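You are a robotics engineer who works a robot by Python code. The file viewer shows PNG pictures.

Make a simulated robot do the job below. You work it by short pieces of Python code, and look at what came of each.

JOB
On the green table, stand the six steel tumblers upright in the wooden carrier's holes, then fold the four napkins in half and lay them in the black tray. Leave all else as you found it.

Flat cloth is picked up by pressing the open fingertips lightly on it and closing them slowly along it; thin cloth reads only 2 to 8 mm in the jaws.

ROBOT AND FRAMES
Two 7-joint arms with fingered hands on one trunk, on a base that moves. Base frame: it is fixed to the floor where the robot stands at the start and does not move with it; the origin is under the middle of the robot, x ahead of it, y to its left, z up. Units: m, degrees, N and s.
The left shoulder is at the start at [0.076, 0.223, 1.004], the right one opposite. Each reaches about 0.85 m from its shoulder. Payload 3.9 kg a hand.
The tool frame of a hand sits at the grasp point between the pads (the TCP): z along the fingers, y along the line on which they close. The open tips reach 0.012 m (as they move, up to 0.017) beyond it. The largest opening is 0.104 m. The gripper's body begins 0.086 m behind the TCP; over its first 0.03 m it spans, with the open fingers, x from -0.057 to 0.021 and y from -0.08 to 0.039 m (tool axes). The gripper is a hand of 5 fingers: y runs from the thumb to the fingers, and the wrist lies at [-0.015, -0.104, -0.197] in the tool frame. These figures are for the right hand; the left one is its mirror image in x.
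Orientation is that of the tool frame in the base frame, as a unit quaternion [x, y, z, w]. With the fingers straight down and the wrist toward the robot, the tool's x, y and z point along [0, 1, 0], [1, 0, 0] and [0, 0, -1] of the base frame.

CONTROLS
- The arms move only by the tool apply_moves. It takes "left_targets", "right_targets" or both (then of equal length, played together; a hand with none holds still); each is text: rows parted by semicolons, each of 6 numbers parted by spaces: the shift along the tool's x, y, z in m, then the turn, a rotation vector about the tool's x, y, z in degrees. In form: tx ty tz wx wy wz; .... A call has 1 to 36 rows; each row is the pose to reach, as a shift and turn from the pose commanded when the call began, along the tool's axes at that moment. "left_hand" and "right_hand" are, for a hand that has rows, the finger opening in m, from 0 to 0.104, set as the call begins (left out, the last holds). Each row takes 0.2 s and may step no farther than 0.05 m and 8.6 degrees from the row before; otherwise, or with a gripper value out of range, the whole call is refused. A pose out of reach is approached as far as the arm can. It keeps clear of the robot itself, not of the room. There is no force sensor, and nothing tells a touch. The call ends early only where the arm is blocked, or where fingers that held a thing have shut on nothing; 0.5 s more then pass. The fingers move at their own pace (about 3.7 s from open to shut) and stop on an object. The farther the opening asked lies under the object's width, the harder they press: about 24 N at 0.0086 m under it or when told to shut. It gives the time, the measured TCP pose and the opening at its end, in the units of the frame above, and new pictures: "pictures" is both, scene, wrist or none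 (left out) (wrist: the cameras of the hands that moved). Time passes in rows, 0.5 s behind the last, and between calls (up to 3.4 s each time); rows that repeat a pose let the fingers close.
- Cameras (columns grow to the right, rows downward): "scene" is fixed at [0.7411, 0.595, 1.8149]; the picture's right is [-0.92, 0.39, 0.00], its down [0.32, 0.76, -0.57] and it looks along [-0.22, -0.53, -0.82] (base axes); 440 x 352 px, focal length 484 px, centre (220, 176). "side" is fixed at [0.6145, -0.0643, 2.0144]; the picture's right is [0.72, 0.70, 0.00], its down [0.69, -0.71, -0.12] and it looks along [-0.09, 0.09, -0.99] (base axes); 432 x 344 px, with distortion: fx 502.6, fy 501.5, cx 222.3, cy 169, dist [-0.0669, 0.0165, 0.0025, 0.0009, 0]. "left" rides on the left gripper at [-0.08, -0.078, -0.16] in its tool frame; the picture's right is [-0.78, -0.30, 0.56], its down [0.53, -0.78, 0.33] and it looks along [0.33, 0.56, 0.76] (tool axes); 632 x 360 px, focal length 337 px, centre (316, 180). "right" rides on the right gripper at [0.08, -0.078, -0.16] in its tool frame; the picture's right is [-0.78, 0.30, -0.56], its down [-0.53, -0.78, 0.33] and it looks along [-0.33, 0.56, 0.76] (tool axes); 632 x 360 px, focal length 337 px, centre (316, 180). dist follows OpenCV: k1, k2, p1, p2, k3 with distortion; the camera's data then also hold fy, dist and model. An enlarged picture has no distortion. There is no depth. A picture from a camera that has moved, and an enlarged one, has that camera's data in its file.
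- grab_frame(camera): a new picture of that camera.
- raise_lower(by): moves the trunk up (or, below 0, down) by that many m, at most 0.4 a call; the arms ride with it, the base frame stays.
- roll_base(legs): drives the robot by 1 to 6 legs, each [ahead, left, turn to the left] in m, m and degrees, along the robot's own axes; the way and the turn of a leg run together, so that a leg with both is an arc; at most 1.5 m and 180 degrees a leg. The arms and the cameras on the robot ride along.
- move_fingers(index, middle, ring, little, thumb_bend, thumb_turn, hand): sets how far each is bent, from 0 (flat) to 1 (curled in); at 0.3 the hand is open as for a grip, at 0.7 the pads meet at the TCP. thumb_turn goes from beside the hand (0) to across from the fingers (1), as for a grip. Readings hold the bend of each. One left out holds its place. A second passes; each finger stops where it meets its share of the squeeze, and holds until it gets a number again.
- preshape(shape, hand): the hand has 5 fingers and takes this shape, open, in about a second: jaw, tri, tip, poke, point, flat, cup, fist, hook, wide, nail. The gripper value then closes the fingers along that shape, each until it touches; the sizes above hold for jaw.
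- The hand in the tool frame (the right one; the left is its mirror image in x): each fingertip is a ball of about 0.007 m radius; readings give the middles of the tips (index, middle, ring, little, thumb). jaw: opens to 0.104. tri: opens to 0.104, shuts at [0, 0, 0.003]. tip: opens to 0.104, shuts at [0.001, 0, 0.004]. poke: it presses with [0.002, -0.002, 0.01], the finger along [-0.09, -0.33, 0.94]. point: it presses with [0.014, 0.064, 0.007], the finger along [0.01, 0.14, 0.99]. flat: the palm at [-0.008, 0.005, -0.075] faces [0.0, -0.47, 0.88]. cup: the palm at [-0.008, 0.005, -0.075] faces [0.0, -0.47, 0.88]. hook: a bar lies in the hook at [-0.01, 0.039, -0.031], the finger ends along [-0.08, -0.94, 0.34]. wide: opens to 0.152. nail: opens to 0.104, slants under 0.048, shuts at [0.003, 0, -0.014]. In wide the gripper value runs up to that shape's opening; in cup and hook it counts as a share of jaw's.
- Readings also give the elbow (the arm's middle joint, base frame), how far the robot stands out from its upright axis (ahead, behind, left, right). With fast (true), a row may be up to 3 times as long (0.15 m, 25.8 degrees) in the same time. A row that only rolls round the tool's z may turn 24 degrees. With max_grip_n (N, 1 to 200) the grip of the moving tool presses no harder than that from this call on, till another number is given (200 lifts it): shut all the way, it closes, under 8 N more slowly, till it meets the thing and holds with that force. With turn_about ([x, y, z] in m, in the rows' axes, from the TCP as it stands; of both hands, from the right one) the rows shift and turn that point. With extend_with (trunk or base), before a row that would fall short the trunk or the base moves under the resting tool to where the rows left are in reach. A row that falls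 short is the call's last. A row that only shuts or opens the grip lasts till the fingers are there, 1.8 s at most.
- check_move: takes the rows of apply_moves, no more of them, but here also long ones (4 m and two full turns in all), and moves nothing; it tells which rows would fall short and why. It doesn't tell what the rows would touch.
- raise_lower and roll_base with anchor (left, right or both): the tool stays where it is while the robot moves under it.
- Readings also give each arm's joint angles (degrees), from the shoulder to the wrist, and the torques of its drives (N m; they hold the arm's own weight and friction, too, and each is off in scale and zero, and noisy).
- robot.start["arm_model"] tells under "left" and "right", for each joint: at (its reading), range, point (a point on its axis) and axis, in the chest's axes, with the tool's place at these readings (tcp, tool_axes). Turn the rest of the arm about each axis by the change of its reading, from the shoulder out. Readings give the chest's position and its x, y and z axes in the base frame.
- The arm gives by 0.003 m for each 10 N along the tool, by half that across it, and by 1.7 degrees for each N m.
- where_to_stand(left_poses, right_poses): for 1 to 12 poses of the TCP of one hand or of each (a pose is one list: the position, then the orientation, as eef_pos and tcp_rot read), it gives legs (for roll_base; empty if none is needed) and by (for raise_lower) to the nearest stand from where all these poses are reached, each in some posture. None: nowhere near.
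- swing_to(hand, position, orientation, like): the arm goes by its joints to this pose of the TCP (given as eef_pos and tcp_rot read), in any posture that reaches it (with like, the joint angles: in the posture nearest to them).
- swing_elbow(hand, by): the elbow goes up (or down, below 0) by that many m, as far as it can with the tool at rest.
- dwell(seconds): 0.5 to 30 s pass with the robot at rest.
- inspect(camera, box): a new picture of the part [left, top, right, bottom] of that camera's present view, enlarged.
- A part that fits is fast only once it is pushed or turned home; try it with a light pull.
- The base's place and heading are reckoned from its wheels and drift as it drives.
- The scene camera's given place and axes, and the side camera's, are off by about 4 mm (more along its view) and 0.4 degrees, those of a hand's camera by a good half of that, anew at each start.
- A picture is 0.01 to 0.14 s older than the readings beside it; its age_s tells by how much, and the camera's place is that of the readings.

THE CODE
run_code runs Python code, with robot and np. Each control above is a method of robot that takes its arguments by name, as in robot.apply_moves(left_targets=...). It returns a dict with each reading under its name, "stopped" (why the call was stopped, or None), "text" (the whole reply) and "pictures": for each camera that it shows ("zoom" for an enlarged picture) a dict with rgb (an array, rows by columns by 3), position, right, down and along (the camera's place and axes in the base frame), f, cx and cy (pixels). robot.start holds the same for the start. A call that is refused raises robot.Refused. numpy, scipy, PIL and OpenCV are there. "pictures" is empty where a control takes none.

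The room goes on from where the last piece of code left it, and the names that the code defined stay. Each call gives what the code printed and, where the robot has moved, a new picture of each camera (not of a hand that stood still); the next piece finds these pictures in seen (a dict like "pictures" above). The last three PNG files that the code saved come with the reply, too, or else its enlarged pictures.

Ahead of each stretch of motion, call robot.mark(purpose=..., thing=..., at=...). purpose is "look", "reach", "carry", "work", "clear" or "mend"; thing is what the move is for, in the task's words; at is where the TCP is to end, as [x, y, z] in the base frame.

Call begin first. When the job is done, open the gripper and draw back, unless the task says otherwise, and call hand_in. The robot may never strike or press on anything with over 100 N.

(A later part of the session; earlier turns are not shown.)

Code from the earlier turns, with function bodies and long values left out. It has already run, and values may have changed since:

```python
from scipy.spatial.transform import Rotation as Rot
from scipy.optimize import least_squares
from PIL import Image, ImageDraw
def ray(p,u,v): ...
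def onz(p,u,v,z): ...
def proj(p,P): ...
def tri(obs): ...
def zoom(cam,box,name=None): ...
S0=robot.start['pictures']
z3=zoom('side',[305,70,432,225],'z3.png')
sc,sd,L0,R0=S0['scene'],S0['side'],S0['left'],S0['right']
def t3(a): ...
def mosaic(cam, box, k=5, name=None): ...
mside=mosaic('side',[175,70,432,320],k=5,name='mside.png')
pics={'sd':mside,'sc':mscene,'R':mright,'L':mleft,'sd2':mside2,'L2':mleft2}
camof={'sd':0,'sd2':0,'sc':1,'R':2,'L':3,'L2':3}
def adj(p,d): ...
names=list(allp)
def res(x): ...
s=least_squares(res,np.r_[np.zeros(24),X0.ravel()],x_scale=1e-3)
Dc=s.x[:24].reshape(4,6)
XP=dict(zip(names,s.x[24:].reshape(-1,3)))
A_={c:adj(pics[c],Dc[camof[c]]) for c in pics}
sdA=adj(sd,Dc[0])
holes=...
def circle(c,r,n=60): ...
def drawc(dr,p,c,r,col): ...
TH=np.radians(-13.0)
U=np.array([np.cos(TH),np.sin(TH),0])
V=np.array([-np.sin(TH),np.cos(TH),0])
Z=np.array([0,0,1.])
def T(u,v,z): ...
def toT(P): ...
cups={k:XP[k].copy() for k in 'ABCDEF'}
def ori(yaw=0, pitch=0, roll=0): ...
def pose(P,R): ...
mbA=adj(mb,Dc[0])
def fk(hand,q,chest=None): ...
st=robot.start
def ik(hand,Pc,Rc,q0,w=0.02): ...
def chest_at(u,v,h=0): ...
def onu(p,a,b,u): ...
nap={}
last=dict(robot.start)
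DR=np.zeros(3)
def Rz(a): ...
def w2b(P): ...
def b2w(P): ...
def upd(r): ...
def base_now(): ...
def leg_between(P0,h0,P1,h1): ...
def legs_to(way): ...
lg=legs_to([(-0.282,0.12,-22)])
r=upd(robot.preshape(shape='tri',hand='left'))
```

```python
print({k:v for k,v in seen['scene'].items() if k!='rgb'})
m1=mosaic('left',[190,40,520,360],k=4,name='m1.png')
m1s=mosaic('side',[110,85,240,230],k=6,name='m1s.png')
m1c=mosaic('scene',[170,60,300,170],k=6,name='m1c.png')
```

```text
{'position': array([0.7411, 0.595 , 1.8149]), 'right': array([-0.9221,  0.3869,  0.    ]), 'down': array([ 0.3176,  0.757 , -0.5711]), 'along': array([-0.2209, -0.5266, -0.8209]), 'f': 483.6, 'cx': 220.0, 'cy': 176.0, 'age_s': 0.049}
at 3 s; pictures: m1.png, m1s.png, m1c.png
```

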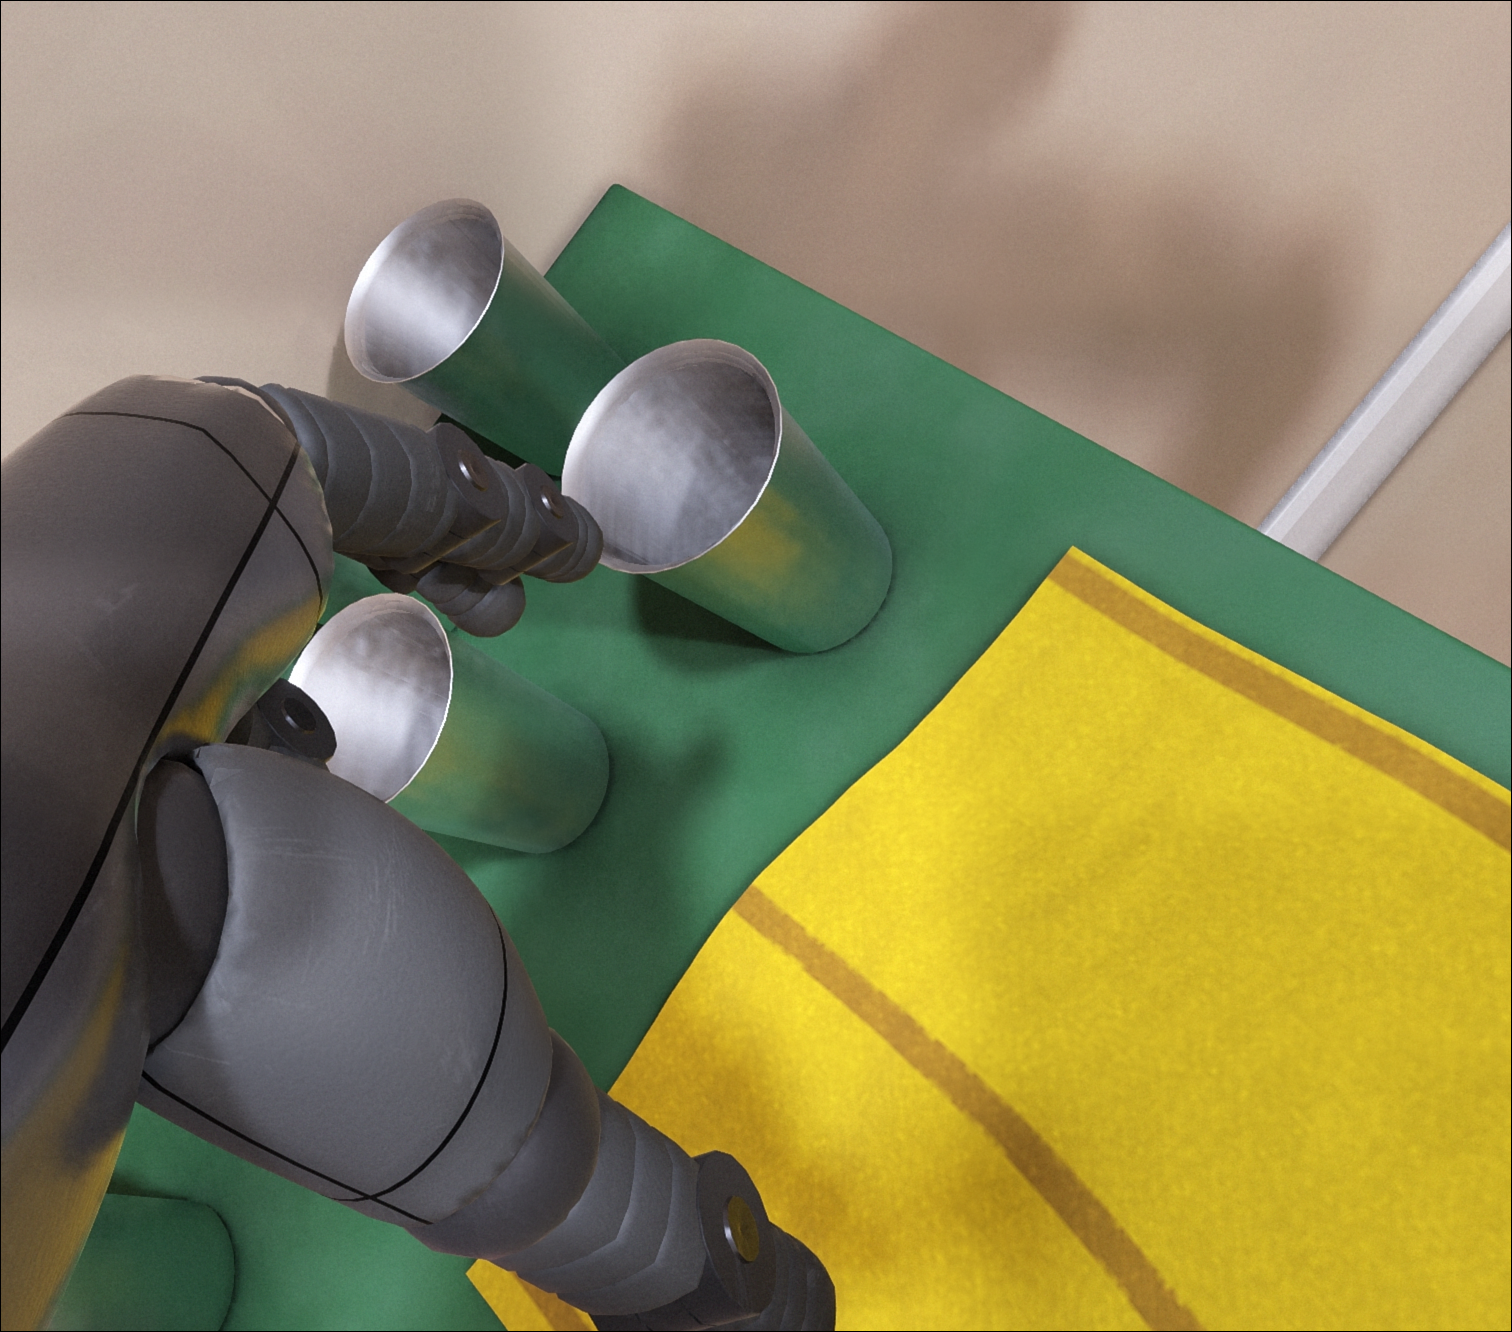

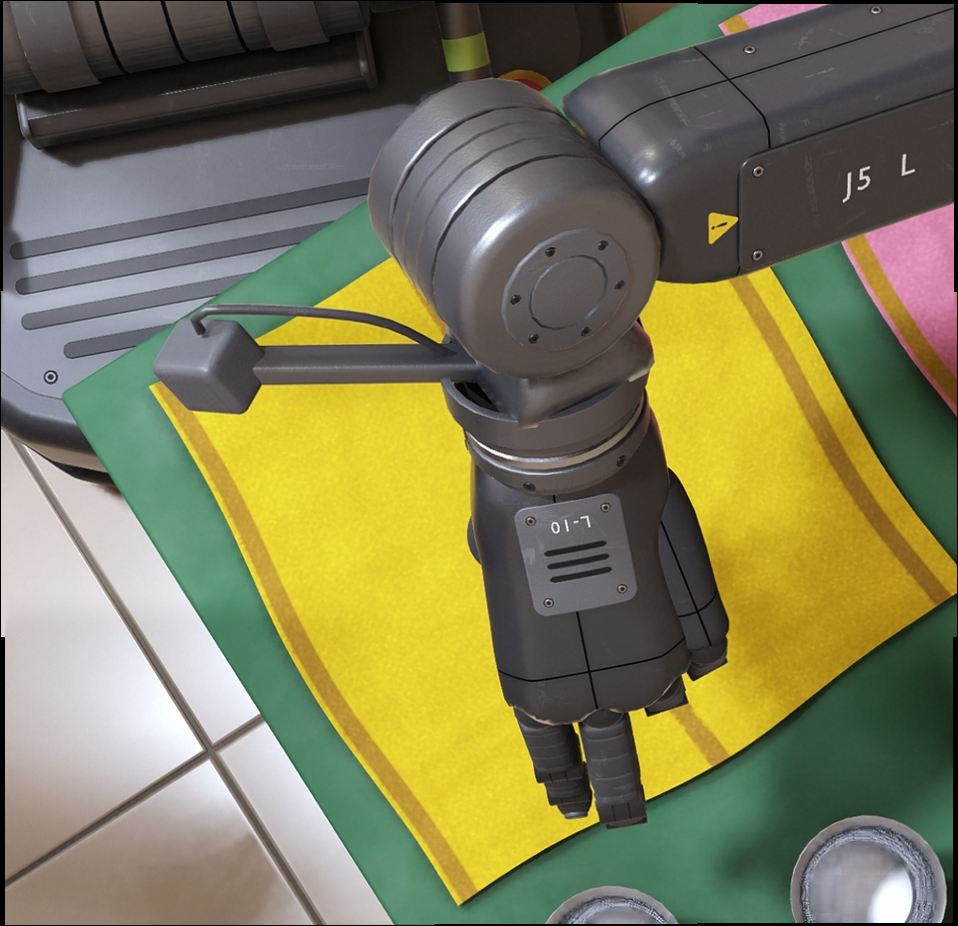

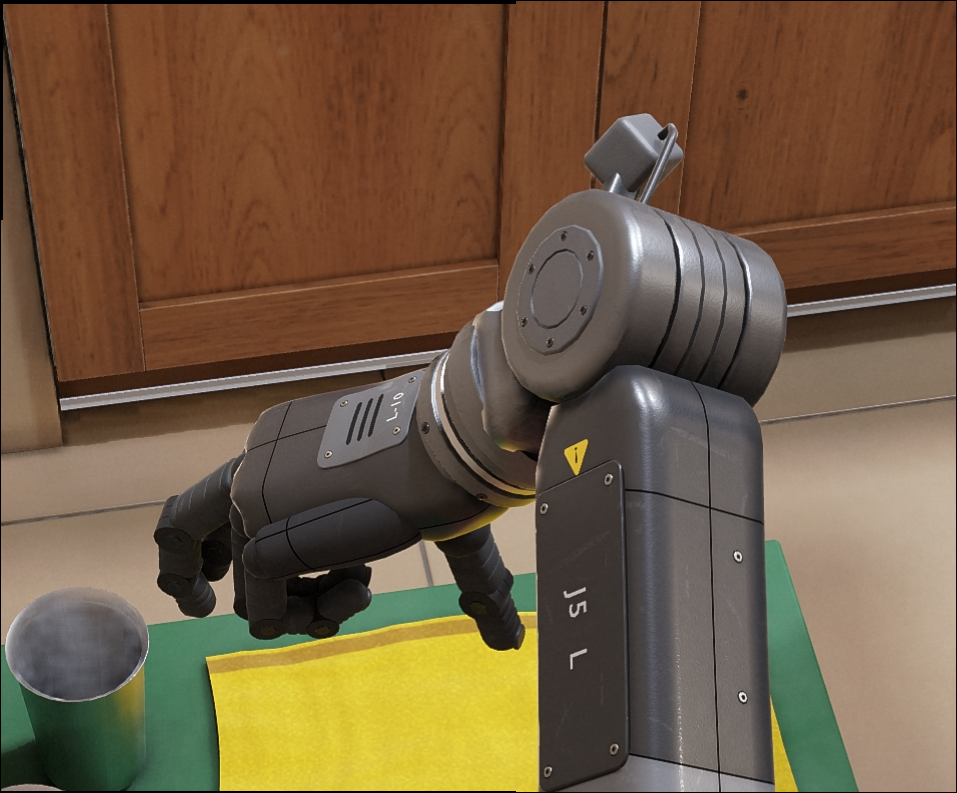

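```python
def camR(p): return np.c_[p['right'],p['down'],p['along']]
def handcorr(p0,d):
    R=camR(p0); return np.r_[R.T@d[:3],R.T@d[3:]]
def adjh(p,hc,dr):
    R=camR(p); q=adj(p,np.r_[R@hc[:3],R@hc[3:]]); Rd=Rz(dr[2])
    q['position']=Rd@q['position']+np.r_[dr[:2],0]
    for k in ('right','down','along'): q[k]=Rd@q[k]
    return q
def bbox(p,c,r):
    e=proj(p,circle(c,r,181)); return np.r_[e.min(0),e.max(0)]
def tool(hand,rd=None):
    rd=rd or last
    return np.array(rd[hand+'_eef_pos']),Rot.from_quat(rd[hand+'_tcp_rot']).as_matrix()
P0t,R0t=tool('left',st); P1t,R1t=tool('left')
scr0_sd=[(433,77),(477,36),(474,134),(515,92)]
scr1_sd=[(530,521),(605,507),(548,603),(622,589)]
scr1_sc=[(414,379),(396,430),(343,403),(328,454)]
scrX=np.array([R1t.T@(tri([(adj(m1s,Dc[0]),*a),(adj(m1c,Dc[1]),*b)])[0]-P1t) for a,b in zip(scr1_sd,scr1_sc)]); print(scrX)
obs1={'yFR':(1072,546),'yFL':(466,1273),'tFR':(615,182)}
bb1={'A':(562,338,781,573),'E':(345,198,504,383)}
bb0={('L','D'):(729,179,920,378),('R','A'):(408,304,652,519),('R','E'):(686,126,868,299)}
def res2(x):
    n0=24+3*len(names); r=list(res(x[:n0])); D=x[:24].reshape(4,6); X=dict(zip(names,x[24:n0].reshape(-1,3)))
    dr=x[n0:n0+3]; rr=x[n0+3]; sx=x[n0+4:].reshape(4,3)
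    p=adjh(m1,handcorr(L0,D[3]),dr)
    for n,uv in obs1.items(): r+=list((proj(p,X[n])[0]-uv)/1.5)
    for n,b in bb1.items(): r+=list((bbox(p,X[n],rr)-b)/1.5)
    for (c,n),b in bb0.items(): r+=list((bbox(adj(pics[c],D[camof[c]]),X[n],rr)-b)/1.5)
    W0=sx@R0t.T+P0t; W1=(sx@R1t.T+P1t)@Rz(dr[2]).T+np.r_[dr[:2],0]
    r+=list(((proj(adj(mside,D[0]),W0)-scr0_sd)/2).ravel())+list(((proj(adj(m1s,D[0]),W1)-scr1_sd)/2).ravel())+list(((proj(adj(m1c,D[1]),W1)-scr1_sc)/2).ravel())
    return np.array(r)
s2=least_squares(res2,np.r_[s.x,0,0,0,0.03,scrX.ravel()],x_scale=1e-3)
n0=24+3*len(names); D2=s2.x[:24].reshape(4,6); X2=dict(zip(names,s2.x[24:n0].reshape(-1,3)))
print(s2.cost,np.c_[D2[:,:3],np.degrees(D2[:,3:])]); print('drift',s2.x[n0:n0+2],np.degrees(s2.x[n0+2]),'r',s2.x[n0+3]); print(s2.x[n0+4:].reshape(4,3))
for n in names: print(n,X2[n],X2[n]-XP[n])
print(np.round(s2.fun[-50:],1))
```

```text
[[ 0.0079 -0.0283 -0.1323]
 [ 0.0323 -0.028  -0.1328]
 [ 0.0083 -0.0031 -0.1142]
 [ 0.0325 -0.0034 -0.1141]]
11.117526312868186 [[ 0.0005  0.0013 -0.002   0.0156  0.012  -0.1367]
 [ 0.0003  0.0026  0.0023  0.0069 -0.2758  0.2167]
 [ 0.      0.0011 -0.0018  0.1104  0.0844  0.0178]
 [-0.0003 -0.0024  0.0016  0.0126 -0.171  -0.106 ]]
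drift [-0.0006  0.0015] 0.7682882291690272 r 0.029857672476346603
[[ 0.0019 -0.0235 -0.1336]
 [ 0.0261 -0.0228 -0.1338]
 [ 0.0016  0.0015 -0.1151]
 [ 0.0258  0.0015 -0.115 ]]
yFR [ 0.525  -0.1495  0.7845] [-0.0002  0.0004  0.0009]
yFL [0.585  0.0918 0.7842] [-0.0004  0.0001  0.0004]
pFR [0.5882 0.1267 0.7887] [-0.0004  0.0001  0.0005]
pFL [0.6482 0.3668 0.7875] [-0.0004 -0.      0.0008]
cFR [0.8278 0.1981 0.8251] [-0.0004  0.0001  0.0005]
cNR [0.6535 0.2387 0.8252] [-0.0004  0.0001  0.0005]
tFR [ 0.7434 -0.2264  0.7792] [-0.0003  0.0004  0.0004]
A [ 0.5886 -0.1195  0.8634] [-0.0002  0.0002  0.0011]
B [ 0.6404 -0.0324  0.8634] [-0.0003  0.0003  0.0011]
C [0.6768 0.0656 0.8634] [-0.0003  0.0002  0.0011]
D [0.6764 0.1589 0.8634] [-0.0003  0.0002  0.0011]
E [ 0.7002 -0.1412  0.8634] [-0.0002  0.0004  0.0011]
F [ 0.7276 -0.065   0.8634] [-0.0003  0.0003  0.0011]
n1 [0.7106 0.2833 0.8251] [-0.0004  0.0001  0.0005]
f1 [0.7959 0.2637 0.8251] [-0.0004  0.0001  0.0005]
[ 0.2 -0.3 -0.3 -0.1  0.   0.1 -0.3  0.1  0.4  0.  -0.2 -0.1 -0.1  0.1  0.6  0.4  0.2  0.1 -0.1  0.3 -0.2 -0.3 -0.3  0.2 -0.1  0.3 -0.4  0.  -0.6 -0.4  0.3
  0.   0.4 -0.   0.1 -0.3  0.3  0.5  0.   0.2 -0.2  0.  -0.5 -0.   0.  -0.   0.4 -0.   0.2  0.1]
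at 3 s; pictures: none, as the robot has not moved
```

```python
Dc=D2.copy(); XP=X2; DR=s2.x[n0:n0+3].copy(); RR=0.0299; ZR=0.8634; ZC=0.8251; ZT=0.7803
HC={'left':handcorr(L0,Dc[3]),'right':handcorr(R0,Dc[2])}
def cam(p,name):
    return adj(p,Dc[0]) if name=='side' else adj(p,Dc[1]) if name=='scene' else adjh(p,HC[name],DR)
A_={c:adj(pics[c],Dc[camof[c]]) for c in pics}
cups={k:XP[k].copy() for k in 'ABCDEF'}
holes={k:onz(A_['sd'],*uv,ZC) for k,uv in {'n1':(930.5,473.3),'n2':(1078,376.8),'n3':(1223.5,280.8),'f1':(1034.4,623.4),'f2':(1182.4,525)}.items()}
holes['f3']=holes['f2']+holes['n3']-holes['n2']
def toolw(hand):
    P,R=tool(hand); return b2w(P),Rz(DR[2])@R
Pw,Rw=toolw('left'); a,b=cam(m1s,'side'),cam(m1c,'scene')
for n,p,q in [('cam box',(207,366),(635,152)),('mid PIP outer',(624,800),(160,530)),('ring PIP',(668,712),(240,612)),('little PIP',(712,672),(262,636)),('little MCP',(718,632),(250,545)),('wrist cap',(568,291),(558,288))]:
    X,e=tri([(a,*p),(b,*q)]); print(n,Rw.T@(X-Pw),e)
from scipy.spatial.transform import Slerp
cmd={h:tool(h) for h in ('left','right')}   # told frame
def cmdw(h): P,R=cmd[h]; return b2w(P),Rz(DR[2])@R
def blend(pts,rad):
    # polyline with rounded corners, densely sampled; returns points and the waypoint parameter of each
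    pts=[np.array(p,float) for p in pts]; n=len(pts); out=[(pts[0],0.)]
    rad=[rad]*n if np.isscalar(rad) else [0]+list(rad)
    for i in range(1,n-1):
        a,b,c=pts[i-1:i+2]; la,lc=np.linalg.norm(a-b),np.linalg.norm(c-b)
        ra=min(rad[i],la*(0.5 if i>1 else 0.95)); rc=min(rad[i],lc*(0.5 if i<n-2 else 0.95))
        p0=b+(a-b)*ra/max(la,1e-9); p2=b+(c-b)*rc/max(lc,1e-9); t0=i-ra/max(la,1e-9); t2=i+rc/max(lc,1e-9)
        pp,tp=out[-1]
        for t in np.linspace(0,1,40)[1:]: out.append((pp+(p0-pp)*t,tp+(t0-tp)*t))
        for t in np.linspace(0,1,40)[1:]: out.append(((1-t)**2*p0+2*t*(1-t)*b+t*t*p2,(1-t)**2*t0+2*t*(1-t)*i+t*t*t2))
    pp,tp=out[-1]
    for t in np.linspace(0,1,40)[1:]: out.append((pp+(pts[-1]-pp)*t,tp+(n-1-tp)*t))
    return np.array([o[0] for o in out]),np.array([o[1] for o in out])
def timing(ds,vmax,v0,v1,acc):
    # ds: lengths of the dense steps; returns the times (in rows) of the dense points
    s=np.r_[0,np.cumsum(ds)]; v=np.minimum(vmax,np.minimum(np.sqrt(v0**2+2*acc*s),np.sqrt(v1**2+2*acc*(s[-1]-s))))
    return np.r_[0,np.cumsum(ds/((v[1:]+v[:-1])/2))]
def plan(ways,rad=0.03,vmax=0.042,v0=0.012,v1=0.006,acc=0.008,wmax=7.5):
    # ways: {hand:[(P,R),...]} with equally many waypoints, world frame; returns {hand:[(P,R) per row]}
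    D={}; ds=0
    for h,w in ways.items():
        w=[cmdw(h)]+list(w); P,t=blend([x[0] for x in w],rad)
        Rs=Slerp(np.arange(len(w)),Rot.from_matrix([x[1] for x in w])); D[h]=(P,t,Rs)
        Rr=Rs(np.clip(t,0,len(w)-1)); da=np.degrees((Rr[:-1].inv()*Rr[1:]).magnitude())
        ds=np.maximum(ds,np.maximum(np.linalg.norm(np.diff(P,axis=0),axis=1),da*vmax/wmax))
    tt=timing(ds+1e-9,vmax,v0,v1,acc); N=int(np.ceil(tt[-1])); ts=np.linspace(0,tt[-1],N+1)[1:]
    out={}
    for h,(P,t,Rs) in D.items():
        out[h]=[(np.array([np.interp(x,tt,P[:,k]) for k in range(3)]),Rs(min(np.interp(x,tt,t),Rs.times[-1])).as_matrix()) for x in ts]
    return out
def rowtext(h,poses):
    P0,R0_=cmdw(h)
    return '; '.join(' '.join('%.5f'%x for x in np.r_[R0_.T@(P-P0),np.degrees(Rot.from_matrix(R0_.T@R).as_rotvec())]) for P,R in poses)
def check(rows):
    t=robot.check_move(**{h+'_targets':rowtext(h,p) for h,p in rows.items()})['text']; return ' | '.join(l for l in t.split('\n') if 'fingertips at' not in l)
LOG=[]
def go(rows,grip=None,**kw):
    a={h+'_targets':rowtext(h,p) for h,p in rows.items()}
    for h,g in (grip or {}).items(): a[h+'_hand']=g
    r=upd(robot.apply_moves(**a,**kw)); LOG.append((rows,dict(last)))
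    for h,p in rows.items():
        P,R=p[-1]; cmd[h]=(w2b(P),Rz(-DR[2])@R); Pm,Rm=toolw(h)
        if r.get('stopped') or np.linalg.norm(Pm-P)>0.012: print('  command reset'); cmd[h]=tool(h)
        print(h,len(p),'rows; at',toT(Pm),'off',np.round((Pm-P)*1000,1),'deg',round(float(np.degrees(Rot.from_matrix(R.T@Rm).magnitude())),2),'w',last[h+'_gripper_width'],'q',last[h+'_joint angles'],'elbow',np.round(toT(b2w(last[h+'_elbow'])),3))
    extra=[l for l in r['text'].split('\n') if not any(l.startswith(k) for k in ('time','left_','right_','trunk','robot x','stands','chest'))]
    if extra: print(extra)
    return r
def mark(purpose,thing,P): robot.mark(purpose=purpose,thing=thing,at=[round(float(x),4) for x in w2b(P)])
# rough left hand in tri at 0.072: spheres (x,y,z,r)
HS=np.array([[-.009,.043,.004,.008],[.009,.043,.004,.008],[-.009,.048,-.012,.009],[.009,.053,-.012,.009],[-.01,.046,-.035,.009],[.009,.054,-.035,.009],[0,-.044,.003,.009],[0,-.044,-.02,.011],
 [.027,.03,-.04,.01],[.046,.026,-.046,.01],[.046,.028,-.075,.012],[-.01,.028,-.075,.014],[-.084,-.085,-.17,.026],[.015,-.104,-.197,.065]])
def clear(P,R,others):
    W=HS[:,:3]@R.T+P; wall=min(0.507-toT(w)[0]-r for w,r in zip(W,HS[:,3])); cc=1
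    for c in others:
        dr=np.maximum(np.linalg.norm(W[:,:2]-c[:2],axis=1)-RR,0); dz=np.maximum(W[:,2]-c[2],0); cc=min(cc,(np.hypot(dr,dz)-HS[:,3]).min())
    return round(wall,3),round(cc,3)
order=[('A',20,'f3',45),('B',35,'f2',45),('E',38,'f1',45),('F',55,'n3',45),('C',35,'n2',45),('D',35,'n1',45)]
stand=dict(cups); c0=b2w(last['chest position']); Cm=Rz(DR[2])@np.array(last['chest axes']).T; q0=np.array(last['left_joint angles'])
for c,y1,h,y2 in order:
    del stand[c]
    for k,y,P in ((c,y1,cups[c]-0.018*Z),(h,y2,np.r_[holes[h][:2],ZR+0.008-0.018])):
        R=ori(y,0,-8); q0,e=ik('left',Cm.T@(P-c0),Cm.T@R,q0); q1,e1=ik('left',Cm.T@(P+0.1*Z-c0),Cm.T@R,q0)
        print(k,y,clear(P,R,stand.values()),np.round(q0),round(e,2),'up',np.round(q1),round(e1,2))
    stand[c]=np.r_[holes[h][:2],ZR+0.008]
```

```text
cam box [-0.0846 -0.0842 -0.1716] [0.0, 0.0]
mid PIP outer [ 0.0122  0.0682 -0.041 ] [0.0032, 0.0032]
ring PIP [ 0.031   0.0369 -0.0221] [0.0002, 0.0002]
little PIP [ 0.0483  0.0253 -0.0322] [0.0018, 0.0018]
little MCP [ 0.0545  0.0213 -0.095 ] [0.0021, 0.0021]
wrist cap [ 0.0296 -0.0761 -0.2176] [0.0, 0.0]
A 20 (np.float64(0.122), np.float64(0.016)) [  98.   38.  -77.  105.   50. -103.  103.] 0.01 up [ 108.   35.  -72.  100.   58. -111.   97.] 0.0
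f3 45 (np.float64(0.015), np.float64(0.226)) [ 98.  83. -74.  58.  64. -66.  46.] 0.02 up [113.  77. -69.  50.  55. -80.  37.] 0.01
B 35 (np.float64(0.096), np.float64(0.02)) [  99.   49.  -78.  105.   51. -105.  108.] 0.02 up [ 111.   46.  -76.  101.   59. -112.  102.] 0.0
f2 45 (np.float64(0.015), np.float64(0.012)) [ 98.  83. -76.  74.  59. -73.  62.] 0.02 up [111.  78. -71.  68.  55. -87.  53.] 0.01
E 38 (np.float64(0.014), np.float64(0.008)) [102.  27. -82.  72.  49. -98. 102.] 0.01 up [ 112.   25.  -79.   67.   52. -105.   95.] 0.0
f1 45 (np.float64(0.015), np.float64(0.012)) [101.  79. -80.  84.  56. -80.  75.] 0.01 up [113.  74. -75.  79.  55. -92.  66.] 0.0
F 55 (np.float64(0.013), np.float64(0.047)) [ 103.   34.  -83.   73.   50. -105.  112.] 0.01 up [ 113.   31.  -81.   67.   53. -111.  104.] 0.0
n3 45 (np.float64(0.103), np.float64(0.017)) [107. 101. -85.  82.  64. -69.  54.] 0.02 up [115.  95. -73.  77.  60. -86.  45.] 0.01
C 35 (np.float64(0.082), np.float64(0.012)) [106.  65. -87. 109.  55. -94. 100.] 0.01 up [ 116.   62.  -81.  104.   62. -104.   93.] 0.0
n2 45 (np.float64(0.103), np.float64(0.012)) [107.  99. -86.  96.  60. -76.  69.] 0.01 up [116.  93. -75.  91.  60. -92.  59.] 0.01
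D 35 (np.float64(0.103), np.float64(0.065)) [106.  81. -87. 114.  56. -88.  92.] 0.01 up [ 117.   77.  -80.  109.   63. -101.   83.] 0.0
n1 45 (np.float64(0.103), np.float64(0.012)) [107.  93. -86. 106.  57. -84.  83.] 0.0 up [116.  88. -77. 100.  60. -99.  73.] 0.0
at 3 s; pictures: none, as the robot has not moved
```

```python
RL=-5; DEP=0.014
def gpos(c): return np.r_[c[:2],c[2]-DEP]
R=ori(18,0,RL); G=gpos(cups['A'])
rows=plan({'left':[(G+0.065*Z,R),(G,R)]},rad=0.035)
print(check(rows))
mark('reach','steel tumbler',G)
r=go(rows,{'left':0.072})
print(last['left_fingertips'])
def box_around(p,P,w,h=None):
    h=h or w; u,v=proj(p,P)[0]; H,W=p['rgb'].shape[:2]
    l=int(min(max(u-w/2,0),W-w)); t=int(min(max(v-h/2,0),H-h)); return [l,t,l+w,t+h]
def look(P,cams=('side','scene','left'),w=72,name='look.png',ov=None):
    out={}; ims=[]
    for c in cams:
        if c in('side','scene'): bx=box_around(cam(S0[c],c),P,w,int(w*0.8))
        else:
            p=cam(robot.grab_frame(camera=c)['pictures'][c],c); bx=box_around(p,P,int(w*4.4),int(w*2.5))
        z=cam(zoom(c,bx),c); out[c]=z; im=Image.fromarray(z['rgb'])
        if ov: ov(ImageDraw.Draw(im),z)
        ims.append(im)
    sheet=Image.new('RGB',(sum(i.width for i in ims),max(i.height for i in ims))); x=0
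    for i in ims: sheet.paste(i,(x,0)); x+=i.width
    sheet.save(name); return out
lk=look(G)
```

```text
every row is in reach
left 11 rows; at [0.3275 0.0685 0.8507] off [-0.6  0.2  1.3] deg 0.32 w 0.0728 q [105.8, 37.9, -85.4, 104.2, 56.1, -99.9, 102.9] elbow [0.189 0.37  1.018]
["left joints allow a turn about the tool's z of: [240.0, -110.0]"]
[[-0.009, 0.0428, 0.0044], [0.0088, 0.0427, 0.0035], [0.0247, -0.0069, -0.0549], [0.0373, -0.0085, -0.0621], [0.0006, -0.0448, 0.0021]]
at 6 s; pictures: scene, left, side, look.png
```

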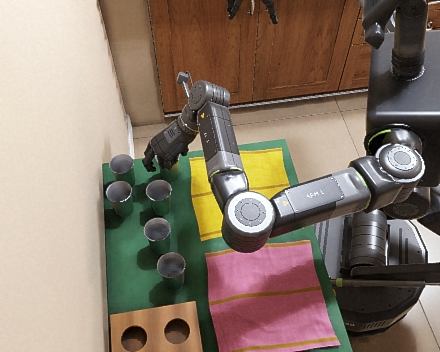

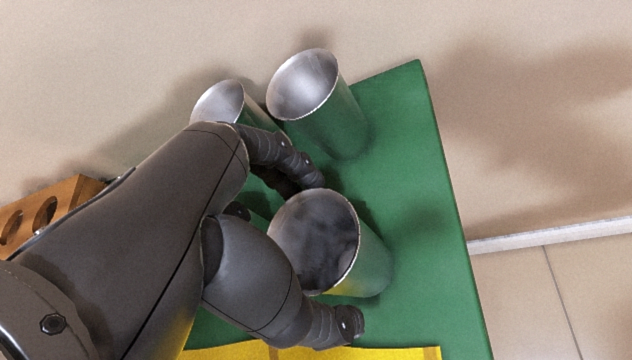

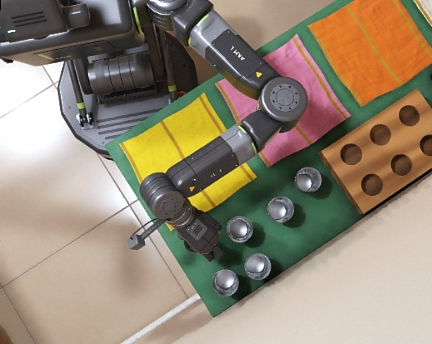

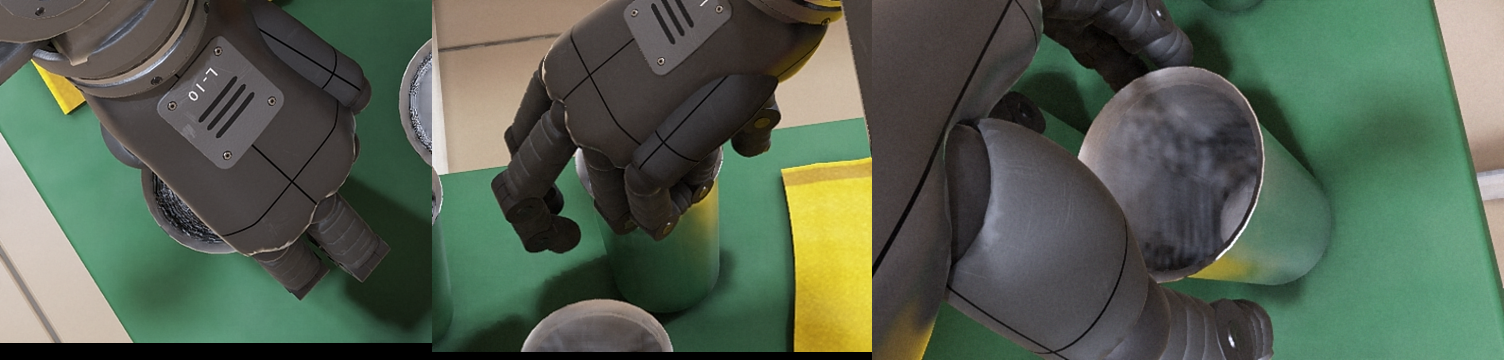

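```python
def hold(h,n=1): return {h:[cmdw(h)]*n}
mark('reach','steel tumbler',G)
r=go(hold('left'),{'left':0.0},max_grip_n=10)
print(last['left_fingertips'],last['left_bend'])
def ovA(dr,z):
    drawc(dr,z,cups['A'],RR,'red'); drawc(dr,z,np.r_[cups['A'][:2],ZT],0.0215,'red')
lk=look(G-0.02*Z,ov=ovA)
```

```text
left 1 rows; at [0.3275 0.0685 0.8503] off [-0.6  0.2  0.9] deg 0.32 w 0.0455 q [105.8, 37.9, -85.4, 104.2, 56.1, -99.9, 102.9] elbow [0.189 0.37  1.018]
["left joints allow a turn about the tool's z of: [240.0, -110.0]"]
[[-0.009, 0.0275, 0.0042], [0.0093, 0.0283, 0.0036], [0.0251, -0.0073, -0.0608], [0.0357, -0.0083, -0.0671], [-0.0005, -0.033, 0.0034]] [0.54, 0.54, 0.99, 1.0, 0.52, 1.0]
at 9 s; pictures: scene, left, side, look.png
```

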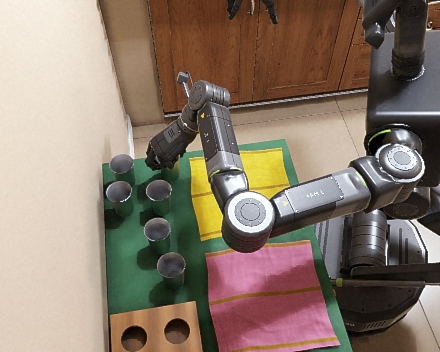

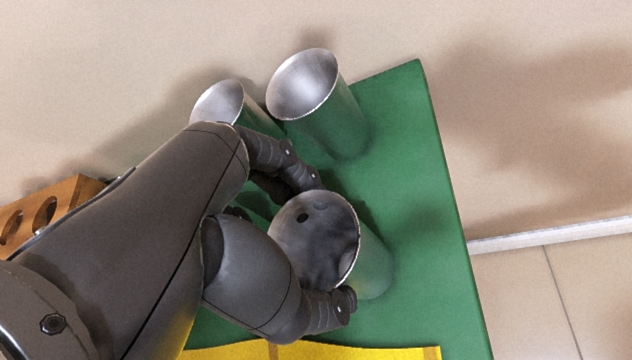

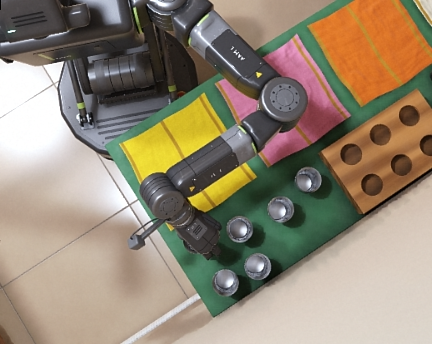

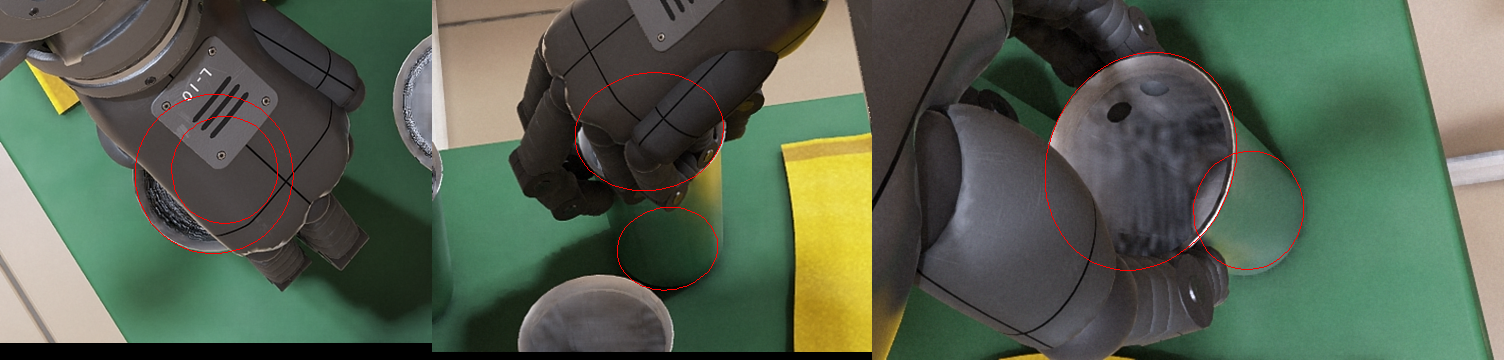

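```python
def above(h,yaw,zb,off=(0,-0.002)):
    # TCP pose that has the held tumbler's foot over hole h at height zb
    R=ori(yaw,0,RL); Ry=ori(yaw); P=np.r_[holes[h][:2],zb+(ZR-ZT)-DEP]-Ry@np.r_[off,0]
    return P,R
def carry(h,yaw,off=(0,-0.002),zb=None):
    P0,R0_=cmdw('left'); P,R=above(h,yaw,zb or ZC+0.010,off); zt=ZR-DEP+0.112
    rows=plan({'left':[(np.r_[P0[:2],zt],R0_),(np.r_[P[:2],zt],R),(P,R)]},rad=[0.05,0.04],v0=0.008)
    return rows,P
rows,P=carry('f3',45); t=check(rows); print(t)
if t.startswith('every'):
    mark('carry','steel tumbler',above('f3',45,ZT+0.008)[0]); r=go(rows)
    def ovH(h):
        def f(dr,z):
            Pw,Rw=toolw('left'); Rv=Rw@Rot.from_euler('y',-RL,degrees=True).as_matrix()
            drawc(dr,z,holes[h],0.0264,'cyan'); c=Pw+Rv@np.array([0,-0.002,ZR-ZT-DEP]); drawc(dr,z,c,0.0215,'red'); drawc(dr,z,Pw+Rv@np.array([0,-0.001,-DEP]),RR,'red')
        return f
    lk=look(holes['f3']+0.02*Z,cams=('side','left'),ov=ovH('f3'),w=56)
    print(last['left_fingertips'])
```

```text
every row is in reach
left 22 rows; at [0.4446 0.6653 0.9048] off [-0.3  0.2  0.6] deg 0.07 w 0.0451 q [116.3, 80.0, -84.8, 53.9, 60.9, -74.2, 41.5] elbow [0.057 0.567 1.023]
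["left joints allow a turn about the tool's z of: [50.0, -50.0]"]
[[-0.009, 0.0275, 0.0042], [0.0093, 0.0283, 0.0036], [0.0246, -0.0042, -0.0653], [0.0371, -0.0052, -0.0708], [0.0, -0.0329, 0.0028]]
at 14 s; pictures: scene, left, side, look.png
```

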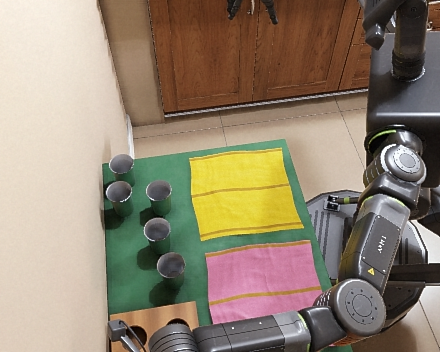

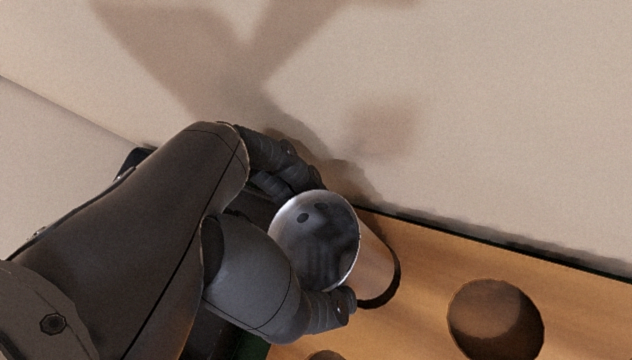

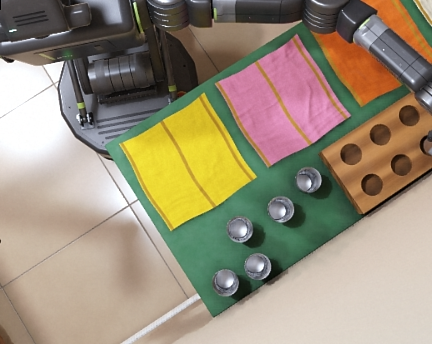

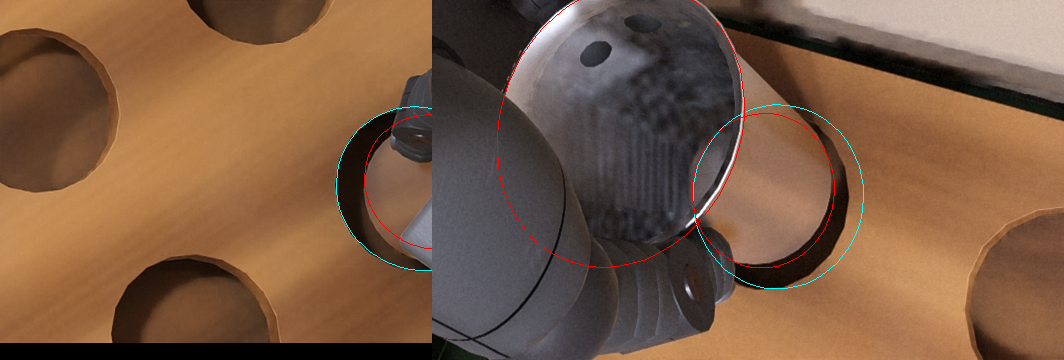

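```python
m2=cam(mosaic('left',[240,170,632,360],k=4),'left')
im=Image.fromarray(m2['rgb']); dr=ImageDraw.Draw(im)
for k in holes: drawc(dr,m2,holes[k],0.0264,'cyan')
cFL=XP['cFR']+(onz(A_['sd'],1263,144,ZC)-XP['cNR']); cNL=onz(A_['sd'],1263,144,ZC)
dr.line([tuple(x) for x in proj(m2,np.array([XP['cFR'],cFL,cNL]))],fill='cyan')
im.save('m2.png')
m2s=cam(mosaic('side',[380,60,432,180],k=6,name='m2s.png'),'side')
print(last['robot x, y, heading'],last['chest position'],last['chest axes'])
```

```text
[0.004, 0.0702, -35.7] [0.0366, 0.0467, 1.0128] [[0.7886, -0.5691, -0.2328], [0.5849, 0.8111, -0.0015], [0.1897, -0.135, 0.9725]]
at 14 s; pictures: m2.png, m2s.png
```

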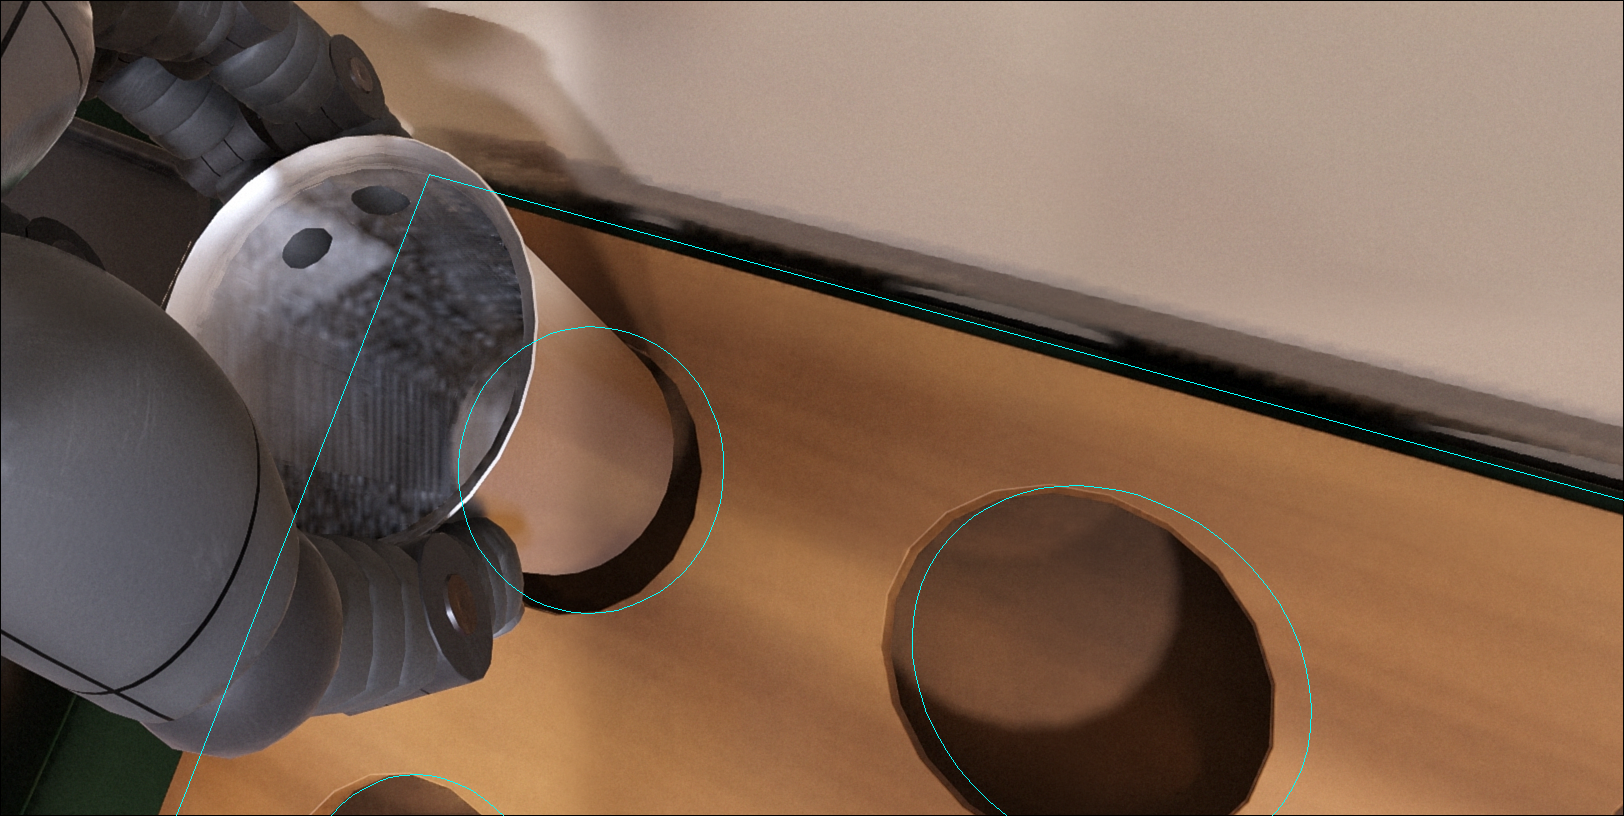

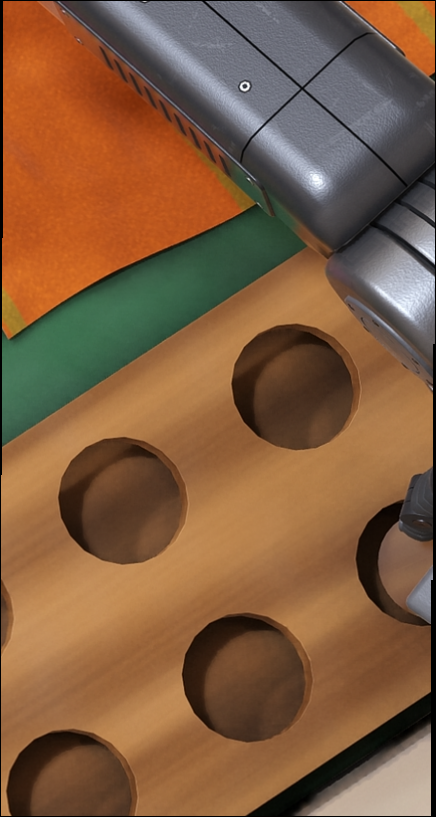

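```python
edge={'f2':[(882,642),(889,592),(906,549),(945,512),(992,491),(1049,484),(1108,497),(1168,526),(1219,567),(1254,622),(1274,684),(1272,748),(1251,800),(893,702),(923,760)],
'f3':[(667,355),(691,405),(701,470),(694,518),(675,560),(643,593),(602,611),(560,615),(524,606)],'n3':[(312,812),(340,788),(372,774),(410,772),(449,787),(480,809)]}
lines=[((XP['cFR'],cFL),[(515,210),(1000,343),(1623,514)]),((cFL,cNL),[(183,752),(160,815)])]
def fres(d):
    p=adj(m2,d); r=[]
    for k,L in edge.items():
        for uv in L: r.append(np.linalg.norm(onz(p,*uv,ZC)-holes[k])-0.0264)
    for (a,b),L in lines:
        n=np.cross(b-a,Z); n/=np.linalg.norm(n)
        for uv in L: r.append((onz(p,*uv,ZC)-a)@n)
    return np.array(r)*1000
for name,idx in [('xy',[0,1]),('xyz',[0,1,2]),('rot',[3,4,5]),('all',[0,1,2,3,4,5])]:
    def f(x):
        d=np.zeros(6); d[idx]=x; return fres(d)
    s_=least_squares(f,np.zeros(len(idx)),x_scale=1e-3); d=np.zeros(6); d[idx]=s_.x
    print(name,'uvz mm',np.round([d[:3]@U*1000,d[:3]@V*1000,d[2]*1000],1),'deg',np.round(np.degrees([d[3:]@U,d[3:]@V,d[5]]),2),'rms',np.sqrt(np.mean(s_.fun**2)).round(2))
    p=adj(m2,d)
    foot=np.array([onz(p,*uv,ZC+0.0106) for uv in [(673,440),(666,492),(641,538),(600,566),(555,575),(523,572),(664,392)]])
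    c=least_squares(lambda c:np.linalg.norm(foot[:,:2]-c,axis=1)-0.0212,holes['f3'][:2]).x
    print('   foot - hole',np.round([(c-holes['f3'][:2])@U[:2]*1000,(c-holes['f3'][:2])@V[:2]*1000],1))
Pw,Rw=toolw('left'); print(Rw.T@(m2['position']-Pw),Rw.T@m2['along'],Rw.T@m2['right'])
print(R0t.T@(A_['L']['position']-P0t),R0t.T@A_['L']['along'],R0t.T@A_['L']['right'])
```

```text
xy uvz mm [ 1.5 -3.9  0. ] deg [0. 0. 0.] rms 0.59
   foot - hole [ 1.7 -3.2]
xyz uvz mm [ 1.5 -4.   0.6] deg [0. 0. 0.] rms 0.58
   foot - hole [ 1.7 -3.1]
rot uvz mm [0. 0. 0.] deg [-0.81 -0.31 -0.14] rms 0.74
   foot - hole [ 1.7 -3. ]
all uvz mm [ -8.3 -13.1  -2.1] deg [ 2.1  -2.3   0.14] rms 0.52
   foot - hole [ 1.  -3.2]
[-0.0831 -0.0776 -0.1611] [0.3346 0.5586 0.759 ] [-0.7742 -0.2961  0.5593]
[-0.0826 -0.0777 -0.1612] [0.3333 0.5581 0.7599] [-0.7752 -0.2964  0.5578]
at 14 s; pictures: none, as the robot has not moved
```

```python
def onv(p,a,b,v):
    o,d=ray(p,a,b); return o+d*(v-toT(o)[1])/(d@V)
for uv in [(664,161),(680,195),(700,560),(718,570),(722,223),(734,235),(770,612),(784,627),(755,500),(768,495)]: print(uv,toT(onv(A_['L'],*uv,0.4319)))
HOFF=-0.0013*U+0.0025*V
ZB=0.7885
P,R=above('f3',45,ZB); P=P+HOFF; P0,_=cmdw('left')
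rows=plan({'left':[(np.r_[P[:2],P0[2]-0.006],R),(P,R)]},rad=0.003,v0=0.006,v1=0.004,acc=0.004)
mark('carry','steel tumbler',P); r=go(rows); print(last['left_fingertips'],last['left_joint torques'])
lk=look(holes['f3']+0.02*Z,cams=('side','left'),ov=ovH('f3'),w=56)
```

```text
(664, 161) [0.4901 0.4319 0.8247]
(680, 195) [0.4798 0.4319 0.8167]
(700, 560) [0.3147 0.4319 0.8269]
(718, 570) [0.3157 0.4319 0.8179]
(722, 223) [0.4886 0.4319 0.7903]
(734, 235) [0.4888 0.4319 0.7826]
(770, 612) [0.3132 0.4319 0.7909]
(784, 627) [0.311  0.4319 0.7835]
(755, 500) [0.3572 0.4319 0.7915]
(768, 495) [0.3643 0.4319 0.7827]
left 5 rows; at [0.4434 0.6676 0.8596] off [-0.3 -0.1  2. ] deg 0.14 w 0.0451 q [109.5, 82.2, -86.3, 56.2, 63.7, -67.8, 45.0] elbow [0.048 0.574 1.013]
["left joints allow a turn about the tool's z of: [60.0, -50.0]"]
[[-0.009, 0.0275, 0.0042], [0.0087, 0.0279, 0.004], [0.0246, -0.0042, -0.0653], [0.0371, -0.0052, -0.0708], [-0.0012, -0.0339, 0.0035]] [7.77, -1.87, 4.85, 1.27, -0.18, 0.24, -0.16]
at 16 s; pictures: scene, left, side, look.png
```

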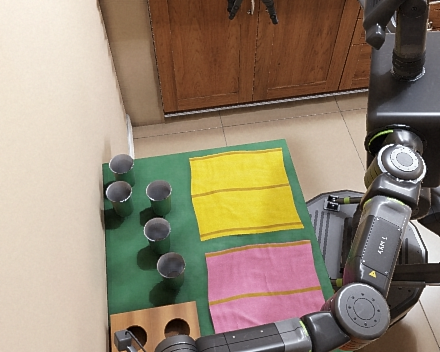

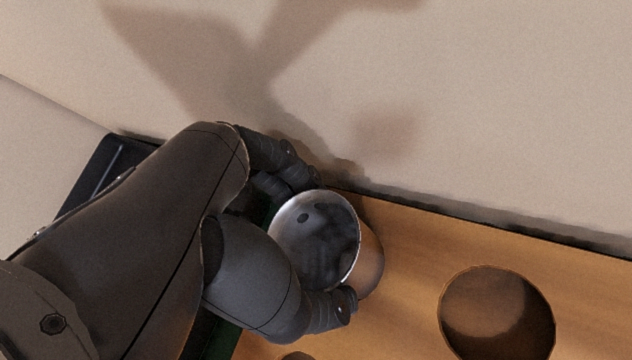

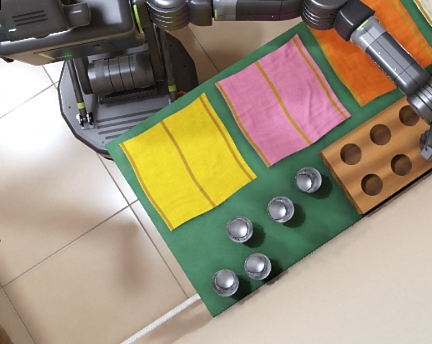

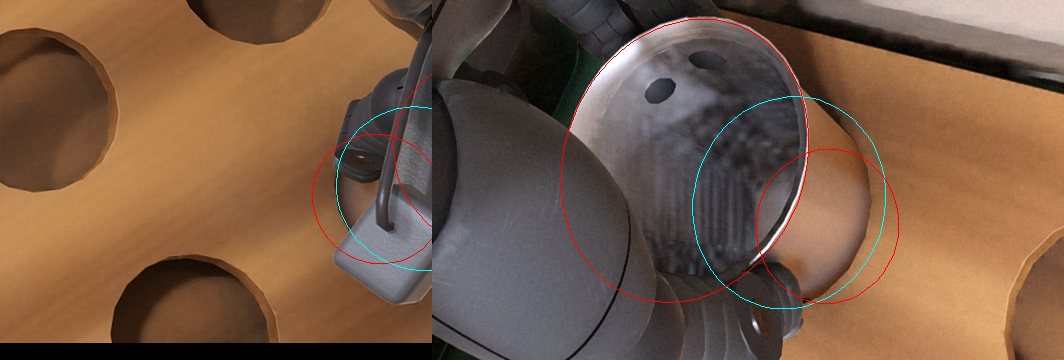

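```python
mt1=cam(mosaic('left',[0,40,300,360],k=3,name='mt1.png'),'left')
ZB=0.7895
def release_and_reach(c,yaw,off=np.zeros(3),w=0.072):
    P0,R0_=cmdw('left'); mark('clear','steel tumbler',P0+0.05*Z)
    go(hold('left'),{'left':w})
    R=ori(yaw,0,RL); G=gpos(cups[c])+off; zt=0.915
    rows=plan({'left':[(np.r_[P0[:2],zt],R0_),(np.r_[G[:2],zt],R),(G,R)]},rad=[0.03,0.035],v0=0.010,v1=0.005)
    t=check(rows)
    if not t.startswith('every'): print(t); return
    mark('reach','steel tumbler',G); go(rows); return G
G=release_and_reach('B',35)
def ovC(c):
    def f(dr,z): drawc(dr,z,cups[c],RR,'red'); drawc(dr,z,np.r_[cups[c][:2],ZT],0.0215,'red')
    return f
lk=look(G-0.02*Z,ov=ovC('B'))
```

```text
left 1 rows; at [0.4436 0.6679 0.8579] off [-0.   0.1  0.3] deg 0.07 w 0.0707 q [109.5, 82.3, -86.3, 56.3, 63.7, -67.8, 45.1] elbow [0.048 0.574 1.012]
["left joints allow a turn about the tool's z of: [60.0, -50.0]"]
left 19 rows; at [0.3587 0.1647 0.8505] off [-0.3 -0.2  1.1] deg 0.2 w 0.0707 q [107.9, 47.6, -88.1, 103.8, 57.5, -103.7, 109.3] elbow [0.173 0.424 1.023]
["left joints allow a turn about the tool's z of: [250.0, -100.0]"]
at 23 s; pictures: scene, left, side, mt1.png, look.png
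```

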